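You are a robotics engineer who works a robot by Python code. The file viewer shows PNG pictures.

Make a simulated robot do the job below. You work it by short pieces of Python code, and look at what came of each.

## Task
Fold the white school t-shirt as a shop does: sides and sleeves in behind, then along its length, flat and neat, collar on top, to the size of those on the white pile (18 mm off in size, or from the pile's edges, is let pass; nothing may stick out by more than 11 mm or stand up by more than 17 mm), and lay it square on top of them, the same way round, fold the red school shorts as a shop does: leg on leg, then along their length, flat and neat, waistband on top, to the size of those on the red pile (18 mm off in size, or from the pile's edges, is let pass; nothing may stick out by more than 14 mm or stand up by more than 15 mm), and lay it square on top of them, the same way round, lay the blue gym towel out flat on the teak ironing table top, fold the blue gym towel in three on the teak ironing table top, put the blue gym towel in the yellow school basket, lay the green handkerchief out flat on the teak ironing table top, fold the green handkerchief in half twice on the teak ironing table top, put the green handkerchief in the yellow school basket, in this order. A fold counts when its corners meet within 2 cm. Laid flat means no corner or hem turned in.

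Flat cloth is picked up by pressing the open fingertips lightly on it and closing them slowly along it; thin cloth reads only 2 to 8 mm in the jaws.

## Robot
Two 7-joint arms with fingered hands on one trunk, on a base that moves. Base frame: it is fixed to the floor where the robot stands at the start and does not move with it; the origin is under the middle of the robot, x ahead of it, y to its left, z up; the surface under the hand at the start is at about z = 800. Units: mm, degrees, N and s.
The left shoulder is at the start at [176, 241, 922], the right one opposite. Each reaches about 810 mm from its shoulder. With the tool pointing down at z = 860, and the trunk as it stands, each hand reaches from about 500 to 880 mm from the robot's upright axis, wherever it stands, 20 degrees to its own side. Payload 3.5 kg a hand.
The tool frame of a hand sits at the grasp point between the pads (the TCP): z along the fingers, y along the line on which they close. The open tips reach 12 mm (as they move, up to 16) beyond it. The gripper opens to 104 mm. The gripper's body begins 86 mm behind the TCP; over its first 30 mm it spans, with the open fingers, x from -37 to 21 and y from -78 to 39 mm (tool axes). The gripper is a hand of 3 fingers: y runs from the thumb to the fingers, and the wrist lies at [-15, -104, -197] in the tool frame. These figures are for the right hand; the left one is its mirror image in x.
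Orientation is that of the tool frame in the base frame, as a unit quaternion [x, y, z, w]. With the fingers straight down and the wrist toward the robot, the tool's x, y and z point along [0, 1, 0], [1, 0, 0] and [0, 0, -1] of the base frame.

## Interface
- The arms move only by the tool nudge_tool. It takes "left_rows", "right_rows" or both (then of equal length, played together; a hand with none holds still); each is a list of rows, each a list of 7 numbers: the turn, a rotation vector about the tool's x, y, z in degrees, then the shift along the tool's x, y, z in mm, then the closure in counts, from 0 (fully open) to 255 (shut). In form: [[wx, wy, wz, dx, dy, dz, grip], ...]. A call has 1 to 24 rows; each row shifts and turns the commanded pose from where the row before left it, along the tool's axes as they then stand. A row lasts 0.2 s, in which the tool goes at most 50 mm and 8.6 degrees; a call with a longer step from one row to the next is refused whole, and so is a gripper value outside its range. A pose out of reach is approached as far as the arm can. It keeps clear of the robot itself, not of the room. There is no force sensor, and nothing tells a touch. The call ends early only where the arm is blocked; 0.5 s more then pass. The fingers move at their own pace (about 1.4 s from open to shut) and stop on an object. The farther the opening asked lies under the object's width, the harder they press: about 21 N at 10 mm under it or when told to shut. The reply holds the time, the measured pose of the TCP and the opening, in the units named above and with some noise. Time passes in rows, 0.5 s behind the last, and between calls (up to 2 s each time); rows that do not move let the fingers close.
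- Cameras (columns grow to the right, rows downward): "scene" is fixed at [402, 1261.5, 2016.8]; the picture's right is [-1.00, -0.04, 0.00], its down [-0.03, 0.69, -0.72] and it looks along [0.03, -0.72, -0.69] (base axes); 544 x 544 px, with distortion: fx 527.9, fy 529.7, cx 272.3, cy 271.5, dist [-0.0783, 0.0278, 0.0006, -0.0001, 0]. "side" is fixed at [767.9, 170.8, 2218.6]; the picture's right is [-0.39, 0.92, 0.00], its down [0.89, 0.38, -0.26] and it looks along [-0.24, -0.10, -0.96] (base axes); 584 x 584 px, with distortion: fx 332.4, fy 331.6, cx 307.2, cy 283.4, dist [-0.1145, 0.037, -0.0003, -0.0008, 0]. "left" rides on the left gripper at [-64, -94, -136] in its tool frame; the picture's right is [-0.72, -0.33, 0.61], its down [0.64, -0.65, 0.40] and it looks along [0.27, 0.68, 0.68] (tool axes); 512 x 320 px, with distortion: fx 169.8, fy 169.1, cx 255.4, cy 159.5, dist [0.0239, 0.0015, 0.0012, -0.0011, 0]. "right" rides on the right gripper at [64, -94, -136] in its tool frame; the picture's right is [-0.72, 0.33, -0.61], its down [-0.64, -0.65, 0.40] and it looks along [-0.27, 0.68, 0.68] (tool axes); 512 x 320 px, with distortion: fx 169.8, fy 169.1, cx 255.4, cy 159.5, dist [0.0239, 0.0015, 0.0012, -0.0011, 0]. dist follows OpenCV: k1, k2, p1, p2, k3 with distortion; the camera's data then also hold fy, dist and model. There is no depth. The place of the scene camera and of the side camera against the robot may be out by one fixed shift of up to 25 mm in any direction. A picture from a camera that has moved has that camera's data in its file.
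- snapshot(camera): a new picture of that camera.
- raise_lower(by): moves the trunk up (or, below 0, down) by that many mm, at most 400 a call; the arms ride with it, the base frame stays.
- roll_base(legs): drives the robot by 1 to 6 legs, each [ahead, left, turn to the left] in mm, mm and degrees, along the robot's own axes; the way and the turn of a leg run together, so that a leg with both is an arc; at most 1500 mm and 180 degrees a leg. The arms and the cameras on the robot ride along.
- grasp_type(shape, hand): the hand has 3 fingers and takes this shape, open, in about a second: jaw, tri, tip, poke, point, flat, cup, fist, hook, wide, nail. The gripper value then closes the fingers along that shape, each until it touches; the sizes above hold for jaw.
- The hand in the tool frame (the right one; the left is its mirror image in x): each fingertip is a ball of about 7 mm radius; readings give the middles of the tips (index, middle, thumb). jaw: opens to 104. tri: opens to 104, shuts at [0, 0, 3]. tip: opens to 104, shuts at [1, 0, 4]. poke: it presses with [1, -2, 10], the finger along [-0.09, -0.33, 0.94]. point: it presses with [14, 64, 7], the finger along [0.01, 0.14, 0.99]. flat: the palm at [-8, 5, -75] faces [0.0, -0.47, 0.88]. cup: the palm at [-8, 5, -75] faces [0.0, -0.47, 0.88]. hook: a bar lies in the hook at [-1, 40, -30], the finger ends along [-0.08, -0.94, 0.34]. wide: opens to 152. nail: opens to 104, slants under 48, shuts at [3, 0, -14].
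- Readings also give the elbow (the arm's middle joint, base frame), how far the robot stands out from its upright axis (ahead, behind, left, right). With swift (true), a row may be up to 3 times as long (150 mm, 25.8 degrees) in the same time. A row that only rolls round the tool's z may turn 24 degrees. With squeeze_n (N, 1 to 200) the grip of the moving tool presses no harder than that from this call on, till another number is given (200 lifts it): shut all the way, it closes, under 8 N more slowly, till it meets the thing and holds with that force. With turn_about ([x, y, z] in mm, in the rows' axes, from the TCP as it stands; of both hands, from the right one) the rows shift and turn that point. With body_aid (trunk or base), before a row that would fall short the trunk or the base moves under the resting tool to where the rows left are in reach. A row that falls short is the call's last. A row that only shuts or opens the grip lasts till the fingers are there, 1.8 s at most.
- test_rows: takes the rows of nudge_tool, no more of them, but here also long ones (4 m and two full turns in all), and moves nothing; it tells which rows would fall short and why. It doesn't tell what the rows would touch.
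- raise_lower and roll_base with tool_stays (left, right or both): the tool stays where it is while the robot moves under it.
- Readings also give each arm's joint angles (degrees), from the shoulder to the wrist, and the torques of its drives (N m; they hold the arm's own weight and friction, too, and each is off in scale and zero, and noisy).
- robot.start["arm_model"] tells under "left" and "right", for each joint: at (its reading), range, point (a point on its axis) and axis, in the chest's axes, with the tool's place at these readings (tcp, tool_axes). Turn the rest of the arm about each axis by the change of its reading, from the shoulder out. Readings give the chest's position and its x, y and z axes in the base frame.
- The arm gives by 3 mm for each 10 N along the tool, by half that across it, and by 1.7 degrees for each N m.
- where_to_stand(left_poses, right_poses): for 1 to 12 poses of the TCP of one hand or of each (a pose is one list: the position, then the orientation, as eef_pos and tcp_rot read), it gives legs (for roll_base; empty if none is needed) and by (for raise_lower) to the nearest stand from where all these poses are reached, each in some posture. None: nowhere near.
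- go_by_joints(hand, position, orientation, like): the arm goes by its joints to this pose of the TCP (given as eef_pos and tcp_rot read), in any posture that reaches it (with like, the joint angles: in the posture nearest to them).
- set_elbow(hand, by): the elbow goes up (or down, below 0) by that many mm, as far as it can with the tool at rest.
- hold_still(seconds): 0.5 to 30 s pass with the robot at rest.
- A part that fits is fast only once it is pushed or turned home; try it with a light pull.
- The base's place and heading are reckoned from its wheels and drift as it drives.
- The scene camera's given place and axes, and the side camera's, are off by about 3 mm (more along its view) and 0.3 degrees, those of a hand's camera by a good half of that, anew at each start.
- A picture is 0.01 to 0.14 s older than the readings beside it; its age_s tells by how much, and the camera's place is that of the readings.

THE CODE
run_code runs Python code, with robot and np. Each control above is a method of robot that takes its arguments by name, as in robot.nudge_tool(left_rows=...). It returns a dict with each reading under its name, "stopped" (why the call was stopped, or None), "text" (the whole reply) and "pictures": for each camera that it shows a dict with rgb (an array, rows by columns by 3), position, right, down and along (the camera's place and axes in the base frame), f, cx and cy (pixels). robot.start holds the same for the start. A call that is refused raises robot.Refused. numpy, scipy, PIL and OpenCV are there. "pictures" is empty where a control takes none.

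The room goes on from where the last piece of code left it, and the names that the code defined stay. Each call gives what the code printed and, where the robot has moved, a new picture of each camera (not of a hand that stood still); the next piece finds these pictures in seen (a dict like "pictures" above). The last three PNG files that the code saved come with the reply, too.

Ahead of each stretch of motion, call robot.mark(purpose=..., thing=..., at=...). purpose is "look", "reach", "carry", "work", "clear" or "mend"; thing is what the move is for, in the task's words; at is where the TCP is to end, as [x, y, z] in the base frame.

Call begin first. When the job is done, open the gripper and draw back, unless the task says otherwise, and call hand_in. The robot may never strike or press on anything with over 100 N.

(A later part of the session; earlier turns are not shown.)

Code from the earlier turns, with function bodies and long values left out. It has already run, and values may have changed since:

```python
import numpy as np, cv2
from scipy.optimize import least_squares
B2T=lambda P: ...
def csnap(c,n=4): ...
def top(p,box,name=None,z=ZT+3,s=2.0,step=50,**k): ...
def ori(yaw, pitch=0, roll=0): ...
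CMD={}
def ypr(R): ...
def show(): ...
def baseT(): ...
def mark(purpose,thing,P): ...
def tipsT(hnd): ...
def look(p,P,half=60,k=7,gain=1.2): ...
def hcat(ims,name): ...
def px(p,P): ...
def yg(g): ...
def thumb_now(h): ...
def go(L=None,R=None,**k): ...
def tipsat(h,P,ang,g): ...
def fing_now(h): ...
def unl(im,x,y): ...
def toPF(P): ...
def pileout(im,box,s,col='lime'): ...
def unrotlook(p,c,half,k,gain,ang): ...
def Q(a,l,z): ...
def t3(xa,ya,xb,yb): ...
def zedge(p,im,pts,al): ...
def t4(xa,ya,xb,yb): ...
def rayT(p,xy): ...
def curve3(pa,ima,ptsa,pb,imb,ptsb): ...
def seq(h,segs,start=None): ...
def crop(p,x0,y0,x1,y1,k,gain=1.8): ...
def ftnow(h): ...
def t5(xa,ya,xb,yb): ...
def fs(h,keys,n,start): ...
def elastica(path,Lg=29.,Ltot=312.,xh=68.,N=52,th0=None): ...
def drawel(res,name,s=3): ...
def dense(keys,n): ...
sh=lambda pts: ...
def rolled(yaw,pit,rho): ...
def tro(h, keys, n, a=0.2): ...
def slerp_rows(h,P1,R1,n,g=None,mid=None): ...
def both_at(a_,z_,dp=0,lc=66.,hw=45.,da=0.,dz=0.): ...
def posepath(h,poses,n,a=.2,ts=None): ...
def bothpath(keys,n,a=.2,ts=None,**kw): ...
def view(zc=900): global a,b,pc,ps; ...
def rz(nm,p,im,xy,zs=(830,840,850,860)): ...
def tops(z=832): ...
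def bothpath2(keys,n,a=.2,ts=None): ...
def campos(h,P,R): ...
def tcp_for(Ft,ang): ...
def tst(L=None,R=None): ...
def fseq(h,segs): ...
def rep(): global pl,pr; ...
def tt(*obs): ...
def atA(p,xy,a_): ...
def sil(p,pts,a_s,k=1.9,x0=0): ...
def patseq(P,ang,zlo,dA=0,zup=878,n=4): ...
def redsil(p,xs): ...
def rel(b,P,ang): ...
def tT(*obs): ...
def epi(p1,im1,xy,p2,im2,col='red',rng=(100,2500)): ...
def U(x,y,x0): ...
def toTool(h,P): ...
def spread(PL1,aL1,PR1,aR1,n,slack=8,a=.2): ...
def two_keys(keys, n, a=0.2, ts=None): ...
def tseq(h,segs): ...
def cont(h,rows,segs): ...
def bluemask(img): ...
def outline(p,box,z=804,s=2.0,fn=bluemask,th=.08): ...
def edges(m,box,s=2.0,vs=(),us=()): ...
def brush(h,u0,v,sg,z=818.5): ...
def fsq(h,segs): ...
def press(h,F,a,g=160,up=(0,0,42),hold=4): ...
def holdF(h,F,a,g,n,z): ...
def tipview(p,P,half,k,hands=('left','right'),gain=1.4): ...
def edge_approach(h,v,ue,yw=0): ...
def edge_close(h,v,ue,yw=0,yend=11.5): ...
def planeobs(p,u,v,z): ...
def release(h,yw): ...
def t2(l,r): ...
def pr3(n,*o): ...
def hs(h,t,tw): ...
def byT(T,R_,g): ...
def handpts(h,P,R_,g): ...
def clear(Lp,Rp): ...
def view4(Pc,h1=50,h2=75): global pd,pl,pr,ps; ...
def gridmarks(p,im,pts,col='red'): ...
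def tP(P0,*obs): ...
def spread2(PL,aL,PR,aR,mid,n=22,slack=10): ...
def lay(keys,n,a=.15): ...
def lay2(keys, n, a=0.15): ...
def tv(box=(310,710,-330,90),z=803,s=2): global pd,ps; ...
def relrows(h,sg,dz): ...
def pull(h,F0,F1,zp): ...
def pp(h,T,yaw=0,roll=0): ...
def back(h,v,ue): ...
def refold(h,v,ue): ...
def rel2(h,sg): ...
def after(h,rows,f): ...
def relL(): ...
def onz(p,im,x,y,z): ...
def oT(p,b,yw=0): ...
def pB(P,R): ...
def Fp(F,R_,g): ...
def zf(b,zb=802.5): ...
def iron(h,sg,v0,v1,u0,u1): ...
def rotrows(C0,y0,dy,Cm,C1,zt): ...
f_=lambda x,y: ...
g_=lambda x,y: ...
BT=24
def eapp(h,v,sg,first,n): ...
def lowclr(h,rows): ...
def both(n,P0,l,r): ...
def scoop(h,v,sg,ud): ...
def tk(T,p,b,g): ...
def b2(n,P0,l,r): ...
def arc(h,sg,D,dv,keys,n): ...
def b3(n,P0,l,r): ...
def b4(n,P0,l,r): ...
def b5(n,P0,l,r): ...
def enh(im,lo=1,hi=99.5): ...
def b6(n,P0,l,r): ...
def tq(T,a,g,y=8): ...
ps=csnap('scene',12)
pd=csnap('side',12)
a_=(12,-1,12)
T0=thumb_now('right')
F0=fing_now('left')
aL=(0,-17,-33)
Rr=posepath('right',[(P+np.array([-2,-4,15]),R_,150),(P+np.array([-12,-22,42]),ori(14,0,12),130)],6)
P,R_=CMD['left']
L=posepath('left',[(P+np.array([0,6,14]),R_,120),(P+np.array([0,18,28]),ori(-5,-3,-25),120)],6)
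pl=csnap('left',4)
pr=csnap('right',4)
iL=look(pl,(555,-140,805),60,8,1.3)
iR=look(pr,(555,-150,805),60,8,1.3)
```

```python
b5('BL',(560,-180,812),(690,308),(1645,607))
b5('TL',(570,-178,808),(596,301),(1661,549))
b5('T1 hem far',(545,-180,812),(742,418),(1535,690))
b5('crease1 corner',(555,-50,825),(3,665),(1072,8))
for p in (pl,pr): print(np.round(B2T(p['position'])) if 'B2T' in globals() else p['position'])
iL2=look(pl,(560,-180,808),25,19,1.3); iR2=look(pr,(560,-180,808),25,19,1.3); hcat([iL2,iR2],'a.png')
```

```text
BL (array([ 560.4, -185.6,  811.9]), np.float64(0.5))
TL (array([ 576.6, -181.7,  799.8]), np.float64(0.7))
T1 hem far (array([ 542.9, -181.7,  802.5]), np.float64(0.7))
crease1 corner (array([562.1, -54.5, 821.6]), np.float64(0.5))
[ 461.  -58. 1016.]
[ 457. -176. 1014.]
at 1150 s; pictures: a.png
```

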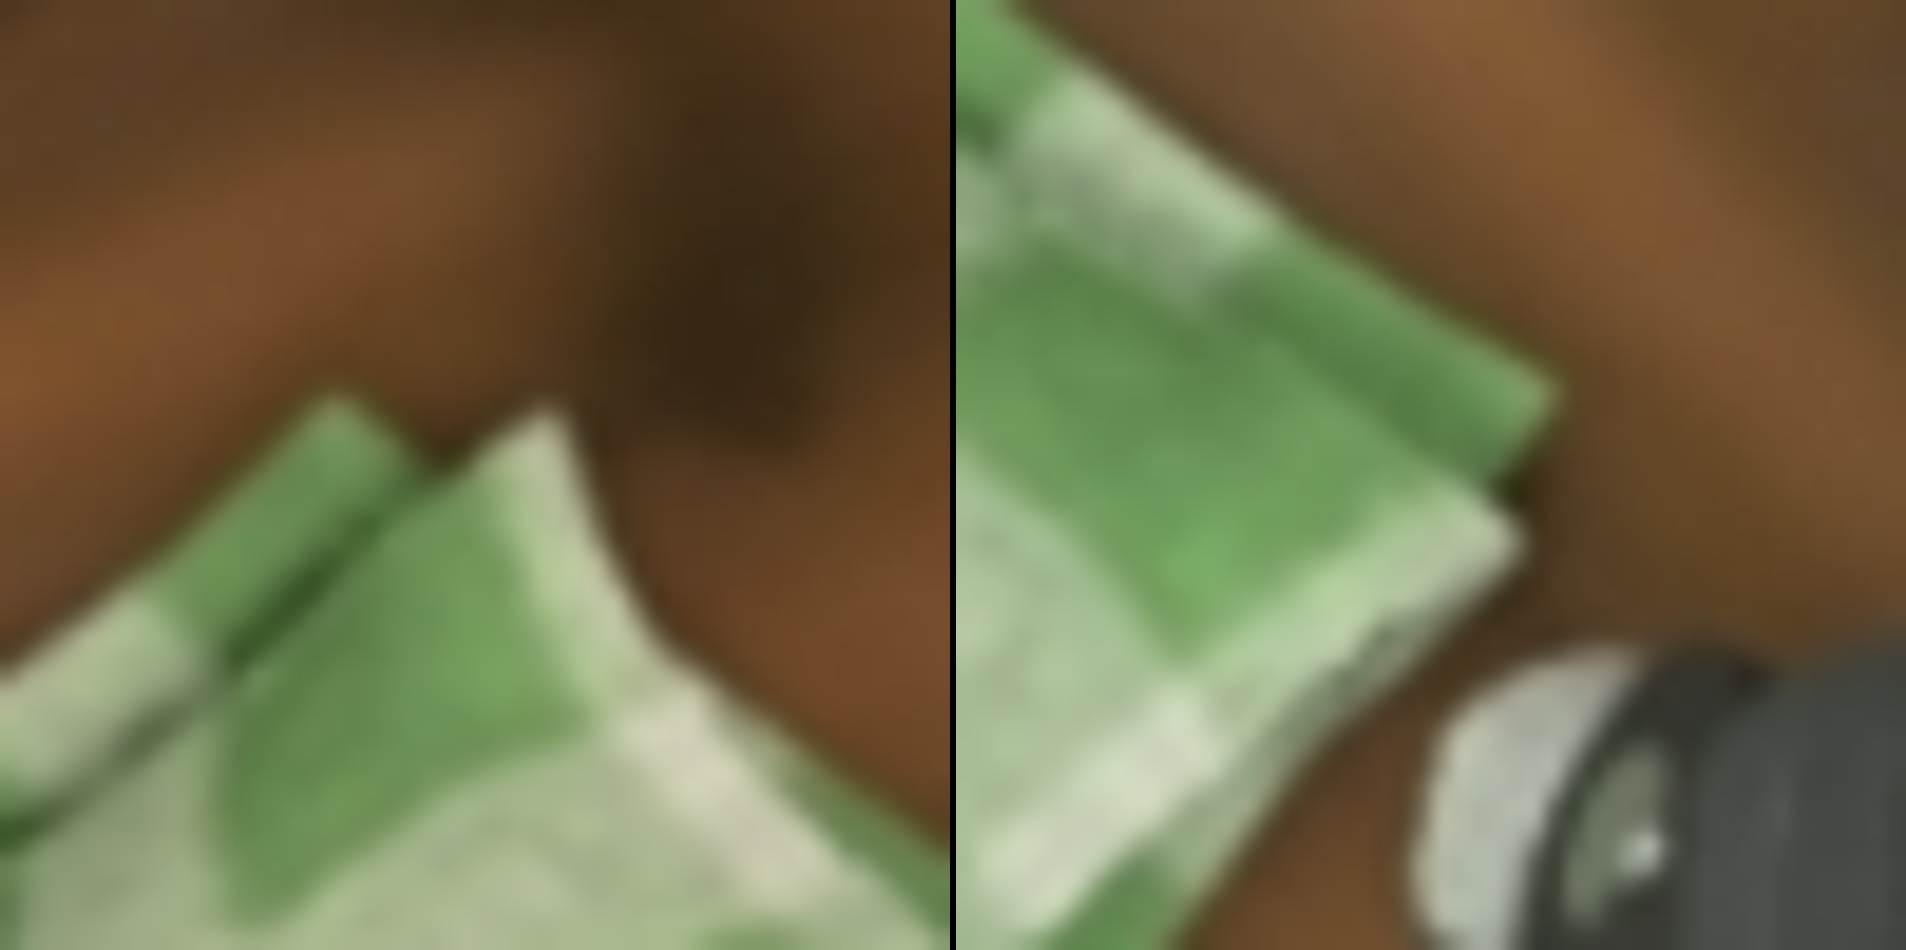

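```python
def midto(h,M,a,g):
    R_=ori(*a); sx=1 if h=='right' else -1
    return np.array(M,float)-R_@np.array([-11*sx,yg(g)+.5,3.6])
aR=(10,-9,12); aL=(0,-15,-30)
Rr=seq('right',[([(midto('right',(549,-177,832),aR,160),aR,160),(midto('right',(554,-177,810.3),aR,160),aR,160)],9)])
L=seq('left',[([(midto('left',(540,-104,832),aL,160),aL,160),(midto('left',(551,-104,810.3),aL,160),aL,160)],9)])
Rr+= [Rr[-1]]*5; L+=[L[-1]]*5
print(tst(L,Rr),[clear(l,r)[0] for l,r in zip(L,Rr)])
for h,rows in(('left',L),('right',Rr)):
    for r in rows[:9]: print(h,[list(np.round(t).astype(int)) for t in tipsat(h,r[0],ypr(r[1]),r[2])])
```

```text
every row is in reach [66, 54, 42, 34, 29, 27, 27, 26, 26, 26, 26, 26, 26, 26]
left [[np.int64(579), np.int64(-83), np.int64(860)], [np.int64(580), np.int64(-68), np.int64(852)], [np.int64(510), np.int64(-70), np.int64(862)]]
left [[np.int64(566), np.int64(-93), np.int64(858)], [np.int64(567), np.int64(-78), np.int64(850)], [np.int64(502), np.int64(-80), np.int64(863)]]
left [[np.int64(554), np.int64(-103), np.int64(855)], [np.int64(555), np.int64(-88), np.int64(847)], [np.int64(495), np.int64(-90), np.int64(862)]]
left [[np.int64(546), np.int64(-111), np.int64(851)], [np.int64(546), np.int64(-96), np.int64(843)], [np.int64(490), np.int64(-98), np.int64(860)]]
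left [[np.int64(541), np.int64(-116), np.int64(847)], [np.int64(541), np.int64(-102), np.int64(838)], [np.int64(488), np.int64(-104), np.int64(856)]]
left [[np.int64(539), np.int64(-119), np.int64(842)], [np.int64(539), np.int64(-104), np.int64(833)], [np.int64(487), np.int64(-106), np.int64(852)]]
left [[np.int64(542), np.int64(-119), np.int64(833)], [np.int64(542), np.int64(-104), np.int64(825)], [np.int64(490), np.int64(-106), np.int64(843)]]
left [[np.int64(548), np.int64(-119), np.int64(822)], [np.int64(548), np.int64(-104), np.int64(814)], [np.int64(496), np.int64(-106), np.int64(832)]]
left [[np.int64(550), np.int64(-119), np.int64(819)], [np.int64(550), np.int64(-104), np.int64(810)], [np.int64(498), np.int64(-106), np.int64(829)]]
right [[np.int64(582), np.int64(-169), np.int64(863)], [np.int64(586), np.int64(-185), np.int64(860)], [np.int64(520), np.int64(-191), np.int64(864)]]
right [[np.int64(571), np.int64(-167), np.int64(860)], [np.int64(575), np.int64(-183), np.int64(856)], [np.int64(512), np.int64(-187), np.int64(863)]]
right [[np.int64(560), np.int64(-164), np.int64(854)], [np.int64(563), np.int64(-180), np.int64(851)], [np.int64(504), np.int64(-183), np.int64(860)]]
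right [[np.int64(552), np.int64(-162), np.int64(848)], [np.int64(555), np.int64(-179), np.int64(844)], [np.int64(498), np.int64(-180), np.int64(855)]]
right [[np.int64(547), np.int64(-161), np.int64(841)], [np.int64(550), np.int64(-177), np.int64(838)], [np.int64(495), np.int64(-178), np.int64(849)]]
right [[np.int64(546), np.int64(-161), np.int64(834)], [np.int64(548), np.int64(-177), np.int64(831)], [np.int64(494), np.int64(-178), np.int64(842)]]
right [[np.int64(547), np.int64(-161), np.int64(825)], [np.int64(550), np.int64(-177), np.int64(822)], [np.int64(495), np.int64(-178), np.int64(833)]]
right [[np.int64(549), np.int64(-161), np.int64(817)], [np.int64(552), np.int64(-177), np.int64(813)], [np.int64(498), np.int64(-178), np.int64(825)]]
right [[np.int64(551), np.int64(-161), np.int64(814)], [np.int64(553), np.int64(-177), np.int64(810)], [np.int64(499), np.int64(-178), np.int64(822)]]
at 1150 s; pictures: scene, side
```

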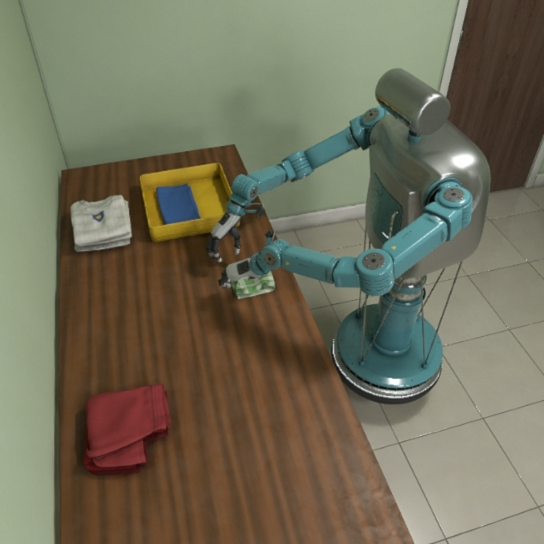

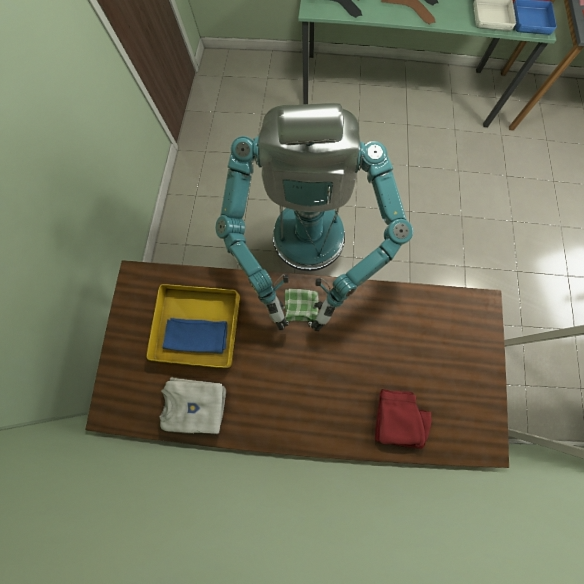

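```python
mark('work','green handkerchief',Rr[-1][0])
go(L,Rr); show()
pl=csnap('left',4); pr=csnap('right',4)
iL=look(pl,(555,-140,805),80,6,1.3); iR=look(pr,(555,-150,805),80,6,1.3)
hcat([iL,iR],'a.png')
```

```text
left P [ 525.4 -105.2  824.7] ypr [  0.1 -15.  -30.2] w 39.4 meas-cmd [-0.2  3.  -0.2] tips [[-6.5, 27.4, 4.1], [10.9, 27.5, 4.0], [0.1, -27.5, 3.5]] tipz [811.4 802.7 820.9]
     q [81.5, 19.4, -86.4, 64.5, 79.7, -43.8, 49.8] tau [13.48, 0.54, 5.91, 1.07, -0.03, 0.58, 0.02]
right P [ 527.1 -173.3  820.2] ypr [10.2 -8.9 12.2] w 39.3 meas-cmd [ 0.7 -0.7 -0. ] tips [[5.5, 27.0, 3.8], [-10.7, 25.8, 2.9], [0.4, -28.0, 2.7]] tipz [806.6 804.2 814.9]
     q [63.5, 11.7, -48.9, 68.5, 40.8, -71.0, 31.6] tau [19.34, -0.68, 2.12, 4.76, -0.11, 0.48, 0.15]
at 1153 s; pictures: scene, right, left, side, a.png
```

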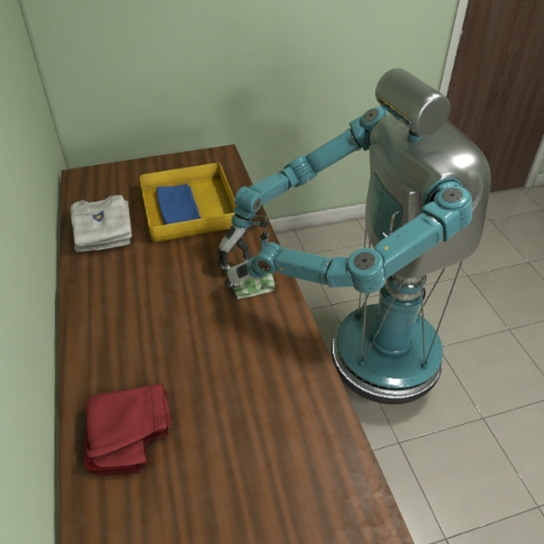

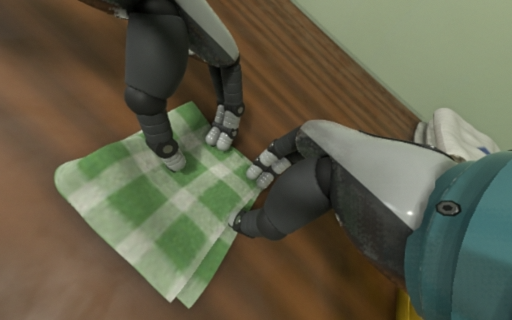

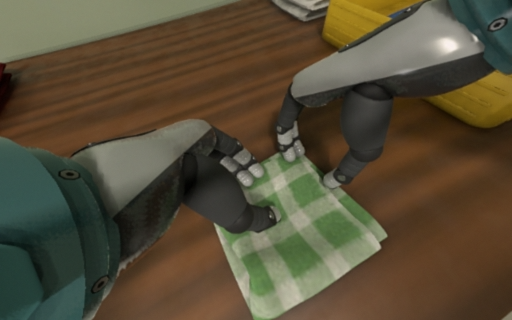

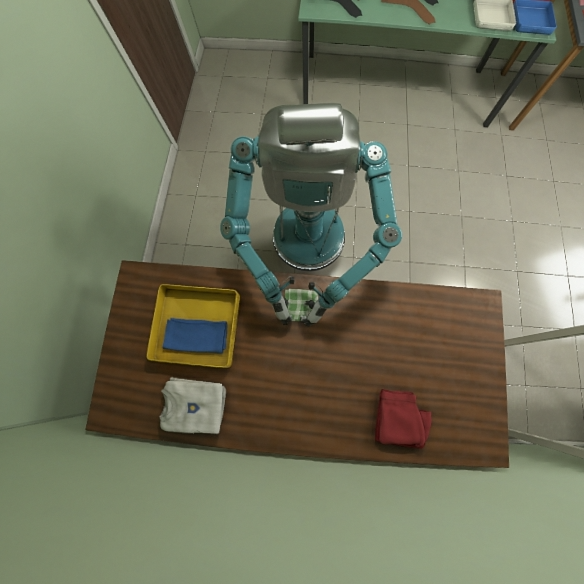

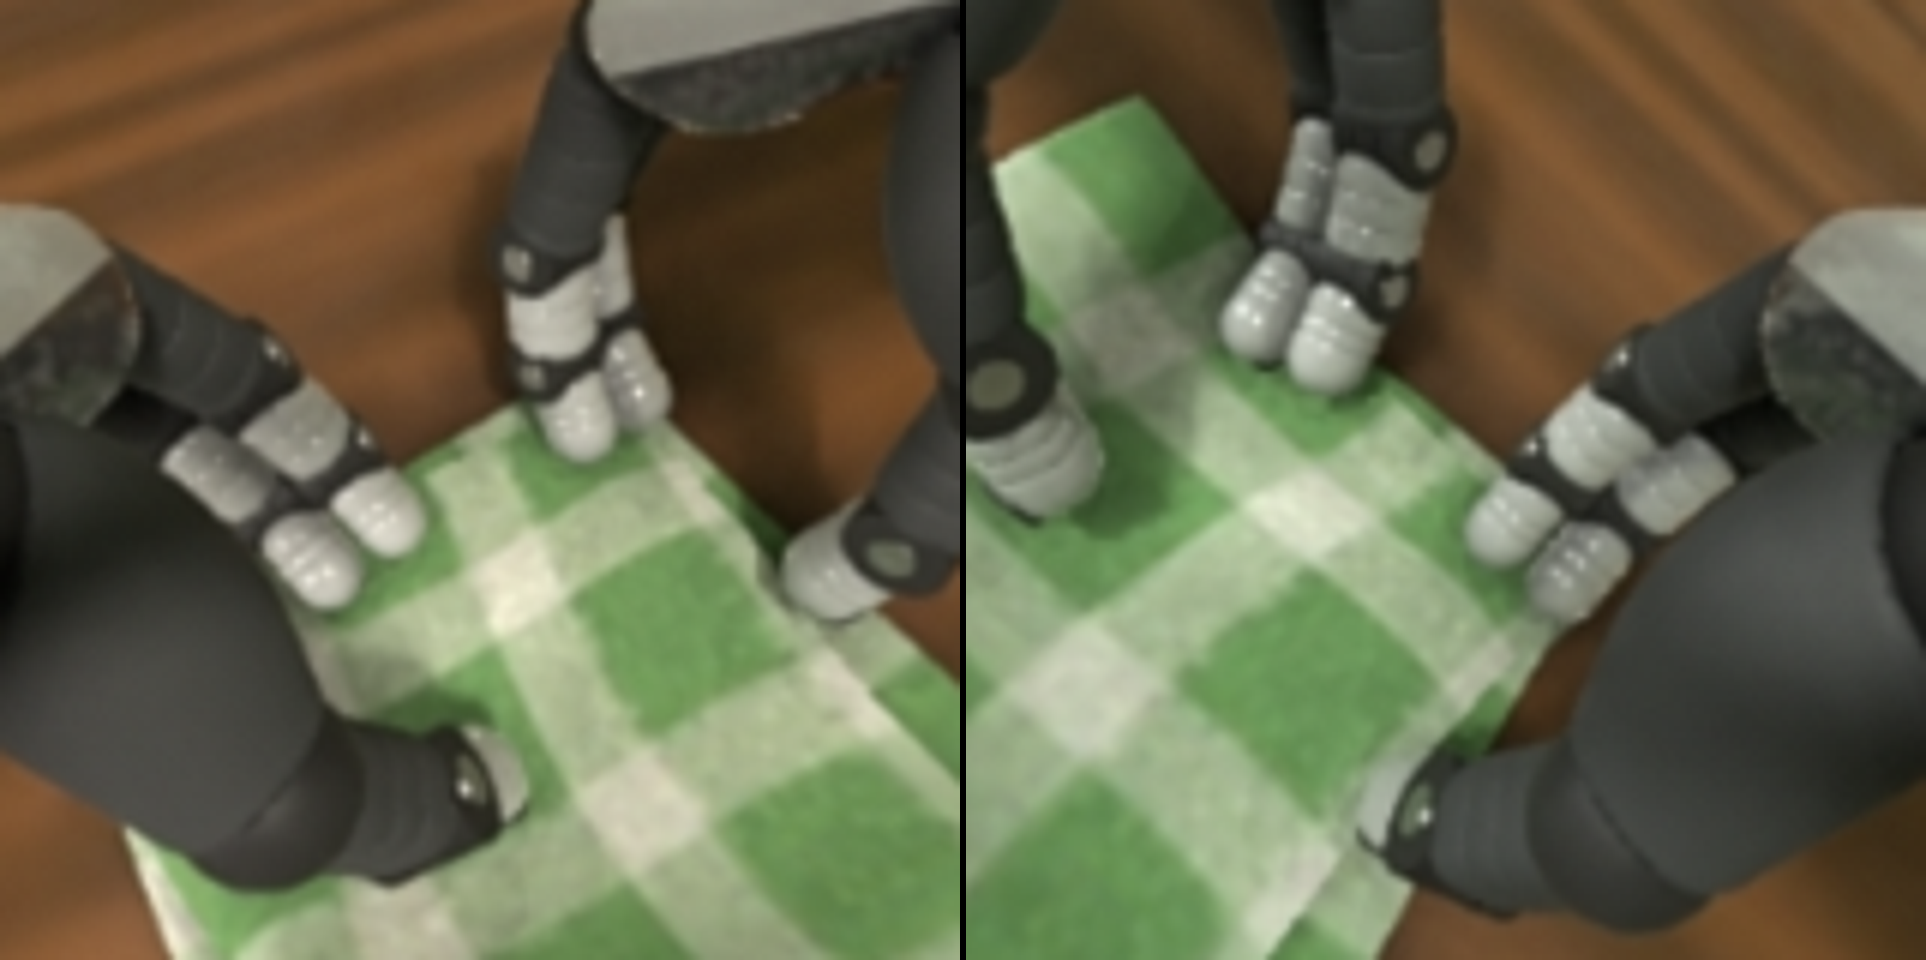

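```python
P,R_=CMD['right']
Rr=posepath('right',[(P+np.array([0,0,14]),R_,160),(np.array([490,-190,868.]),ori(12,-9,12),160)],6)
P,R_=CMD['left']
L=posepath('left',[(P+np.array([0,2,14]),R_,160),(np.array([490,-72,868.]),ori(-3,-11,-22),160)],6)
print(tst(L,Rr),[clear(l,r)[0] for l,r in zip(L,Rr)])
mark('clear','green handkerchief',Rr[-1][0])
go(L,Rr); show()
pl=csnap('left',4); pr=csnap('right',4)
iL=look(pl,(555,-140,805),60,8,1.3); iR=look(pr,(555,-150,805),60,8,1.3)
hcat([iL,iR],'a.png'); tv((400,640,-240,0),803,3.5)
```

```text
every row is in reach [27, 30, 36, 44, 54, 59]
left P [489.3 -70.7 866.8] ypr [ -2.9 -11.1 -21.9] w 39.5 meas-cmd [-0.7  1.3 -1.2] tips [[-6.5, 27.4, 4.1], [10.4, 25.7, 3.7], [0.1, -27.5, 3.5]] tipz [853.6 848.  861.5]
     q [88.8, 29.5, -90.9, 86.0, 68.8, -51.3, 64.5] tau [13.05, 0.26, 6.89, 0.37, -0.09, 0.46, 0.0]
right P [ 490.2 -191.7  866.5] ypr [11.8 -9.4 12. ] w 39.8 meas-cmd [ 0.2 -1.7 -1.5] tips [[5.5, 27.0, 3.8], [-10.6, 26.9, 4.0], [0.4, -28.0, 2.7]] tipz [852.7 849.1 861.4]
     q [62.5, 18.3, -46.5, 85.1, 43.6, -81.5, 35.2] tau [19.81, -1.14, 2.89, 4.31, -0.02, 0.55, 0.05]
at 1154 s; pictures: scene, right, left, side, a.png, b.png
```

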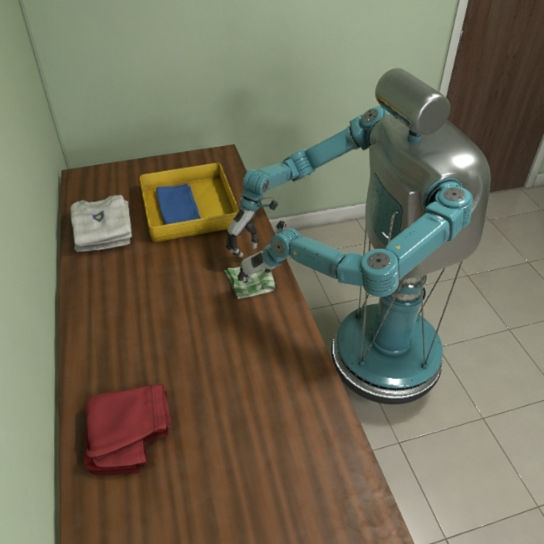

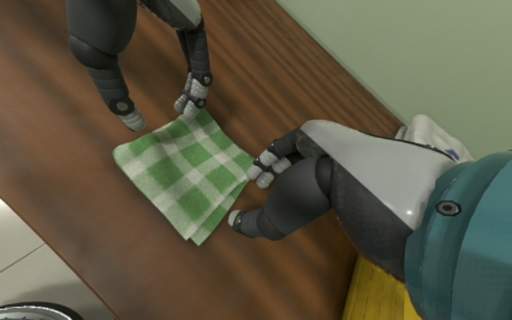

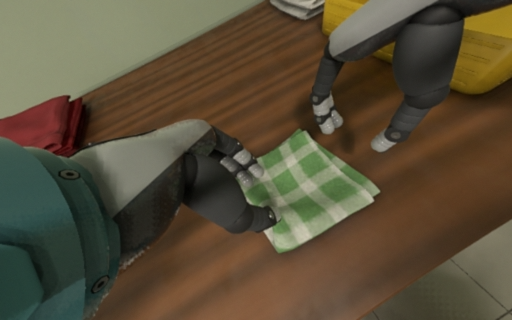

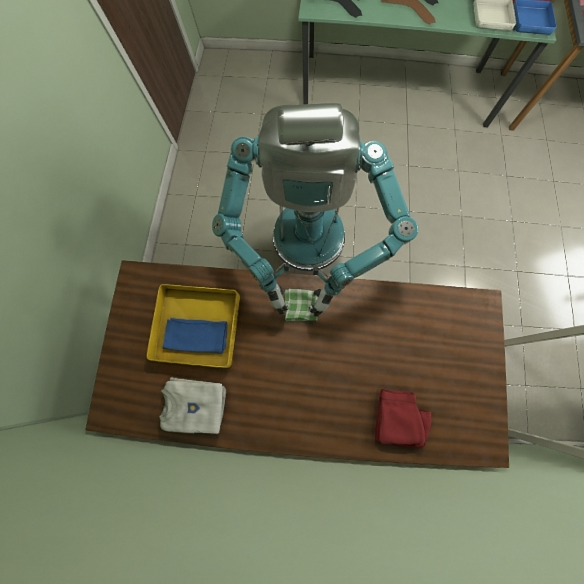

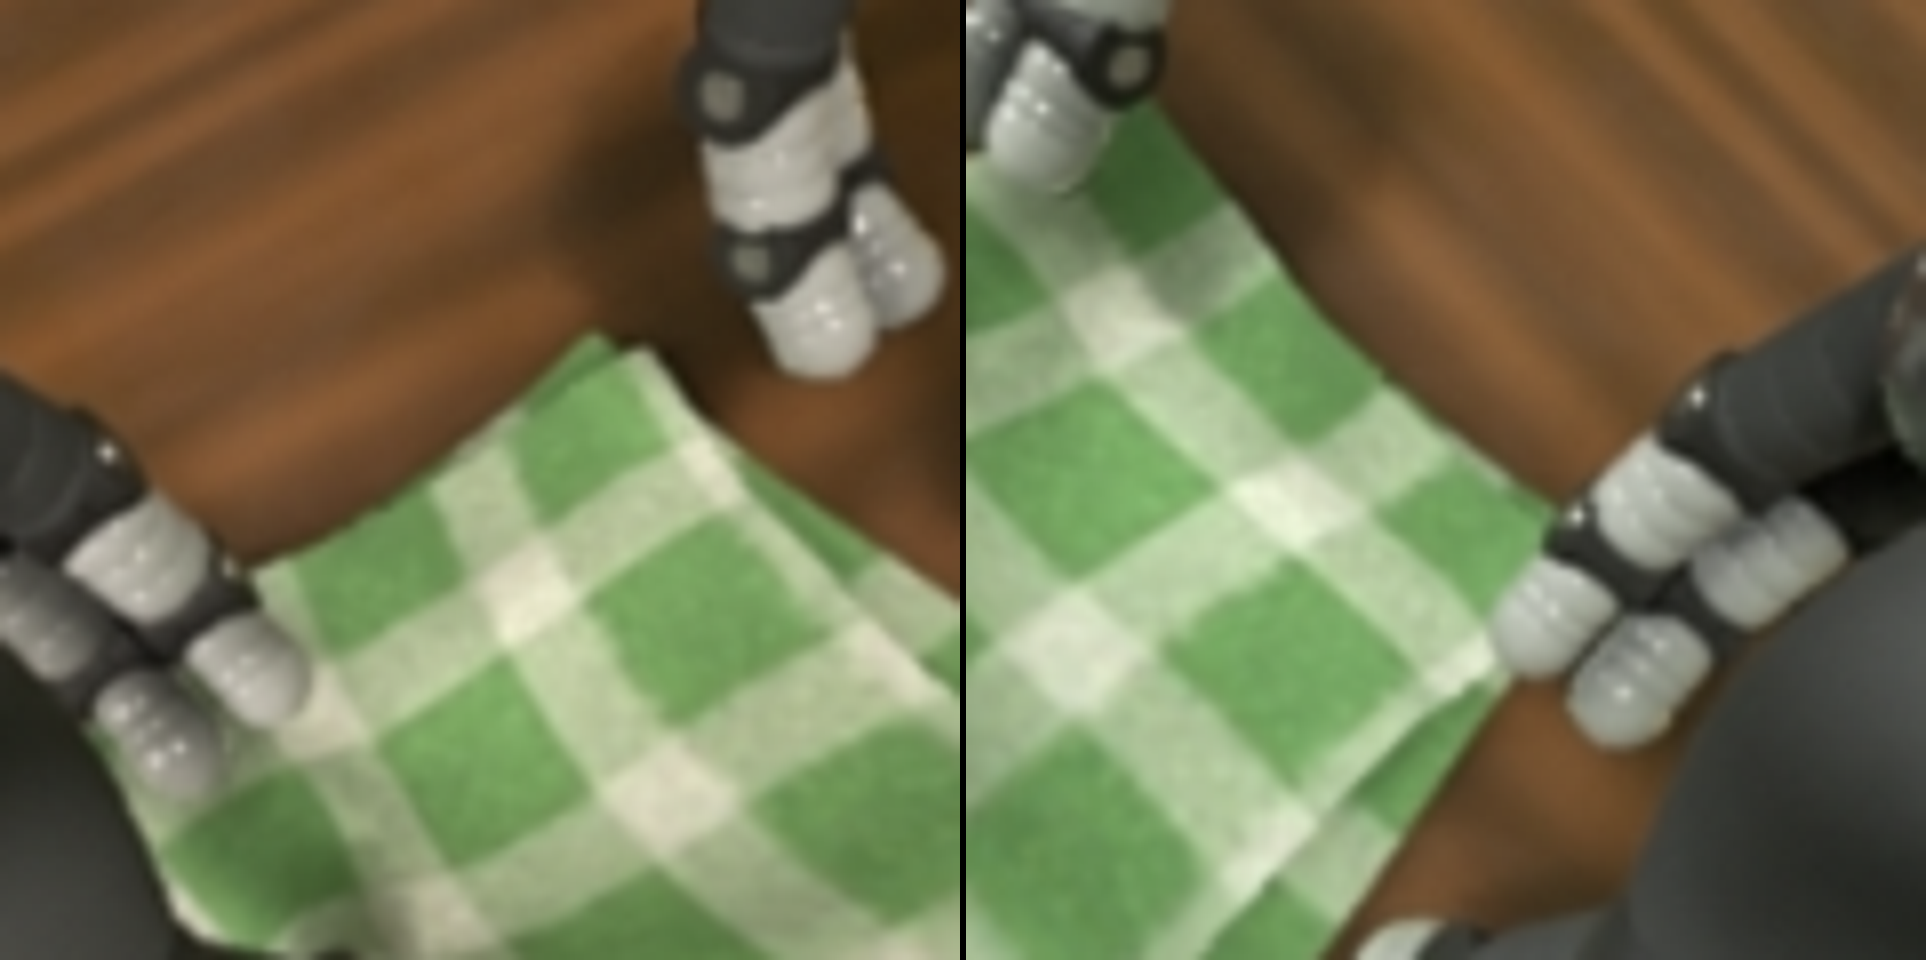

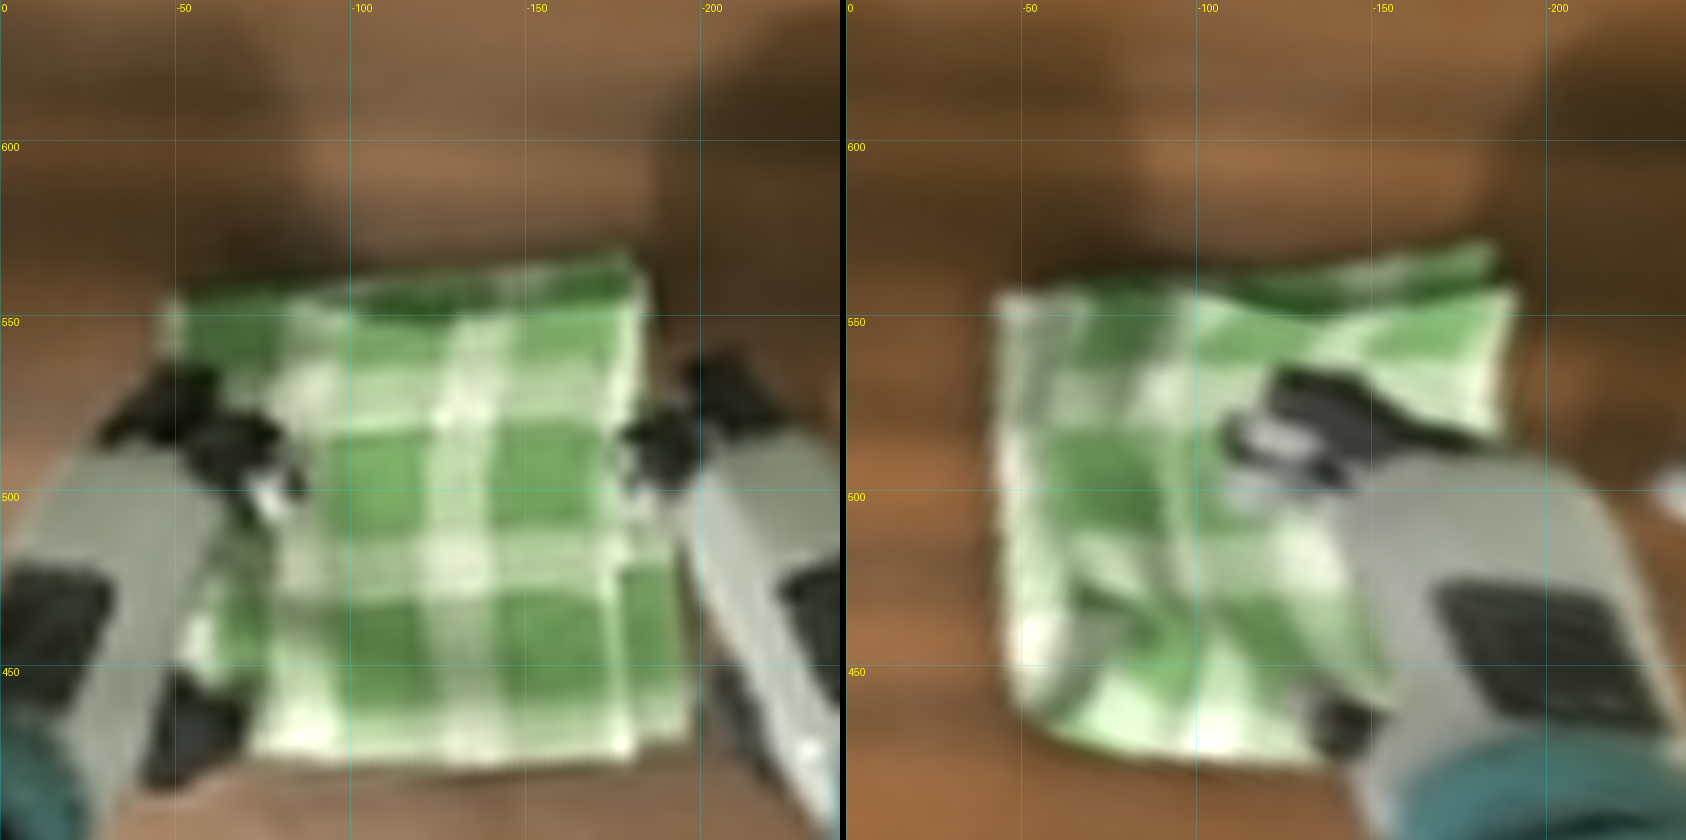

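```python
def o2px(p,u,v,z=803): return px(p,(u,v,z))
def tri3(P0,obs):
    f_=lambda X: np.concatenate([(np.array(px(p,X))-np.array(xy))*w for p,xy,w in obs])
    s_=least_squares(f_,np.array(P0,float),diff_step=1e-4); return np.round(s_.x,1),np.round(np.abs(s_.fun).max(),1)
BL=tri3((560,-185,810),[(pl,unl(iL,648,346),1),(pd,o2px(pd,561,-185),1),(ps,o2px(ps,558,-193),1)])
TL=tri3((570,-180,805),[(pl,unl(iL,596,332),1),(pd,o2px(pd,571,-180),1),(ps,o2px(ps,571,-186),1)])
print(BL,TL,np.linalg.norm(BL[0]-TL[0]))
```

```text
(array([ 560.4, -181.8,  810.4]), np.float64(0.7)) (array([ 571.6, -177.8,  807.7]), np.float64(0.6)) 12.195490970026613
at 1154 s; pictures: none, as the robot has not moved
```

```python
print('BT',BT)
hcat([top(pl,(300,600,-240,0),None,z=803,s=3,gain=1.3,step=25),top(pr,(300,600,-240,0),None,z=803,s=3,gain=1.3,step=25)],'a.png')
print(np.round(baseT(),1))
```

```text
BT 24
[ -99.3 -119.3   -0. ]
at 1154 s; pictures: a.png
```

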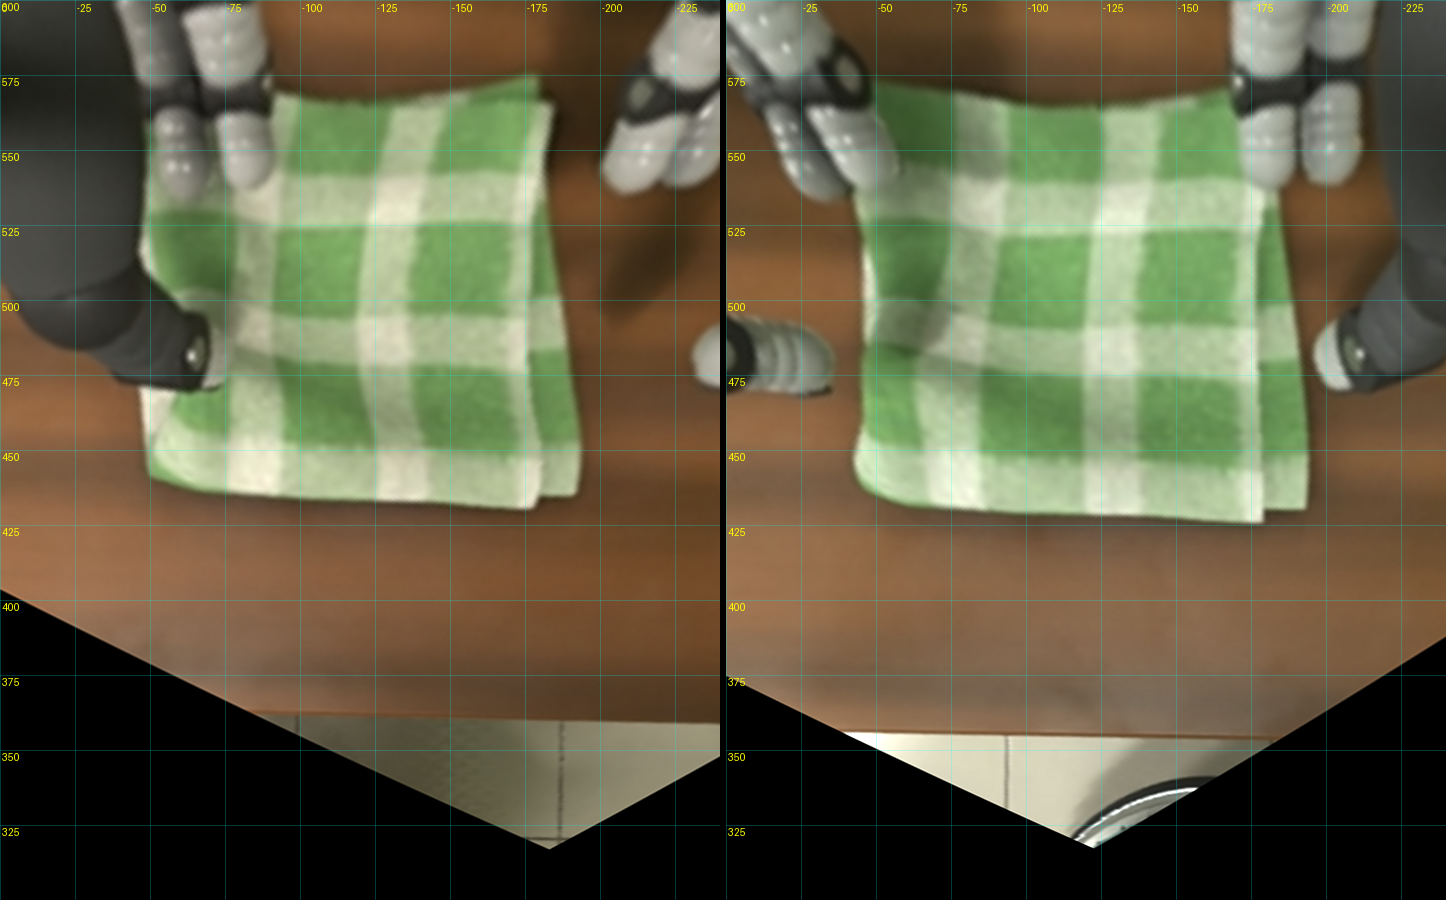

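```python
def mp(h,M,R_,g):
    sx=1 if h=='right' else -1
    return (np.array(M,float)-R_@np.array([-11*sx,yg(g)+.5,3.6]),R_,g)
def tipsR(h,r):
    sx=1 if h=='right' else -1; y=yg(r[2]); return [np.round(r[0]+r[1]@np.array(t)).astype(int).tolist() for t in([6*sx,y,4],[-11*sx,y,4],[0,-y-.7,3])]
RR=oT(-9,21); RL=oT(-9,-22)
vR,vL=-168,-74
def slide(h,v,R_):
    a=posepath(h,[mp(h,(479,v,830),R_,160),mp(h,(475,v,806.6),R_,160)],7)
    b=after(h,a,lambda:posepath(h,[mp(h,(371,v,806.6),R_,160)],14,a=.2))
    return a+[a[-1]]+b
Rr=slide('right',vR,RR); L=slide('left',vL,RL)
print(len(L),tst(L,Rr),[clear(l,r)[0] for l,r in zip(L,Rr)])
print(lowclr('left',L),lowclr('right',Rr))
print(tipsR('left',L[7]),tipsR('right',Rr[7]))
```

```text
22 every row is in reach [52, 36, 23, 15, 13, 13, 13, 13, 13, 13, 13, 13, 13, 13, 13, 13, 13, 13, 13, 13, 13, 13]
[45, 40, 33, 24, 14, 2, -2, -2, -2, -2, -2, -2, -2, -2, -2, -2, -2, -2, -2, -2, -2, -2] [48, 45, 39, 31, 22, 6, -2, -2, -2, -2, -2, -2, -2, -2, -2, -2, -2, -2, -2, -2, -2, -2]
[[475, -90, 813], [474, -74, 806], [422, -84, 820]] [[475, -152, 812], [474, -168, 806], [422, -158, 820]]
at 1154 s; pictures: scene, side
```

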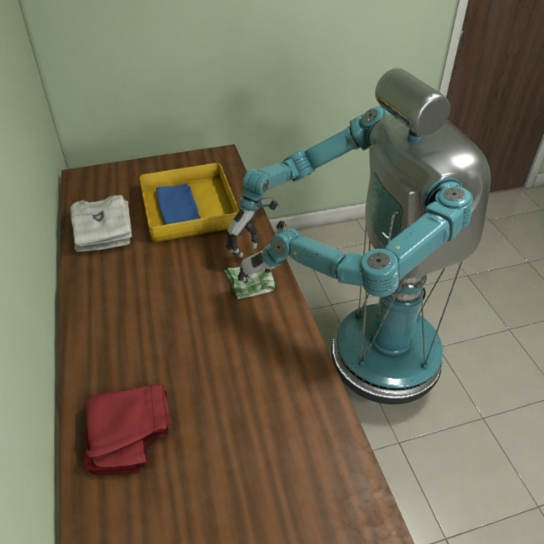

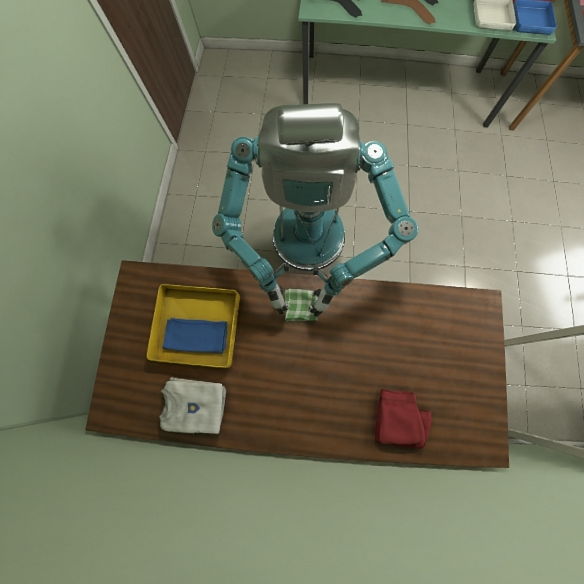

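```python
RR=oT(-9,24); RL=oT(-9,-25); vR,vL=-168,-76
def slide(h,v,R_):
    a=posepath(h,[mp(h,(479,v,830),R_,140),mp(h,(475,v,806.8),R_,140)],7)
    b=after(h,a,lambda:posepath(h,[mp(h,(375,v,806.8),R_,140)],14,a=.2))
    return a+[a[-1]]+b
Rr=slide('right',vR,RR); L=slide('left',vL,RL)
print(len(L),tst(L,Rr),min(clear(l,r)[0] for l,r in zip(L,Rr)))
mark('carry','green handkerchief',Rr[-1][0])
go(L,Rr); show()
pl=csnap('left',4); pr=csnap('right',4)
iL=look(pl,(380,-120,805),100,5,1.3); iR=look(pr,(380,-120,805),100,5,1.3)
hcat([iL,iR],'a.png'); tv((280,520,-240,0),803,3.5)
```

```text
22 every row is in reach 27
left P [346.  -82.2 822. ] ypr [  3.8  -9.3 -24.9] w 46.6 meas-cmd [1.  2.3 2.4] tips [[-6.3, 30.0, 3.9], [11.4, 29.8, 4.2], [-0.3, -30.1, 3.3]] tipz [809.7 802.  816.6]
     q [76.9, 38.8, -94.4, 121.4, 33.7, -62.0, 104.6] tau [5.98, 1.4, 2.68, 1.72, 0.61, -0.17, -0.04]
right P [ 347.6 -160.1  821.9] ypr [-3.7 -9.2 23.9] w 46.8 meas-cmd [ 2.6 -0.7  2.5] tips [[6.2, 30.4, 4.0], [-10.3, 30.2, 4.3], [0.3, -32.2, 3.5]] tipz [809.4 802.4 816.6]
     q [36.3, 25.6, -46.7, 121.0, 25.4, -83.1, 67.7] tau [8.06, 0.82, 0.77, 3.64, 0.17, -0.51, 0.08]
(picture shrunk)
at 1159 s; pictures: scene, right, left, side, a.png, b.png
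```

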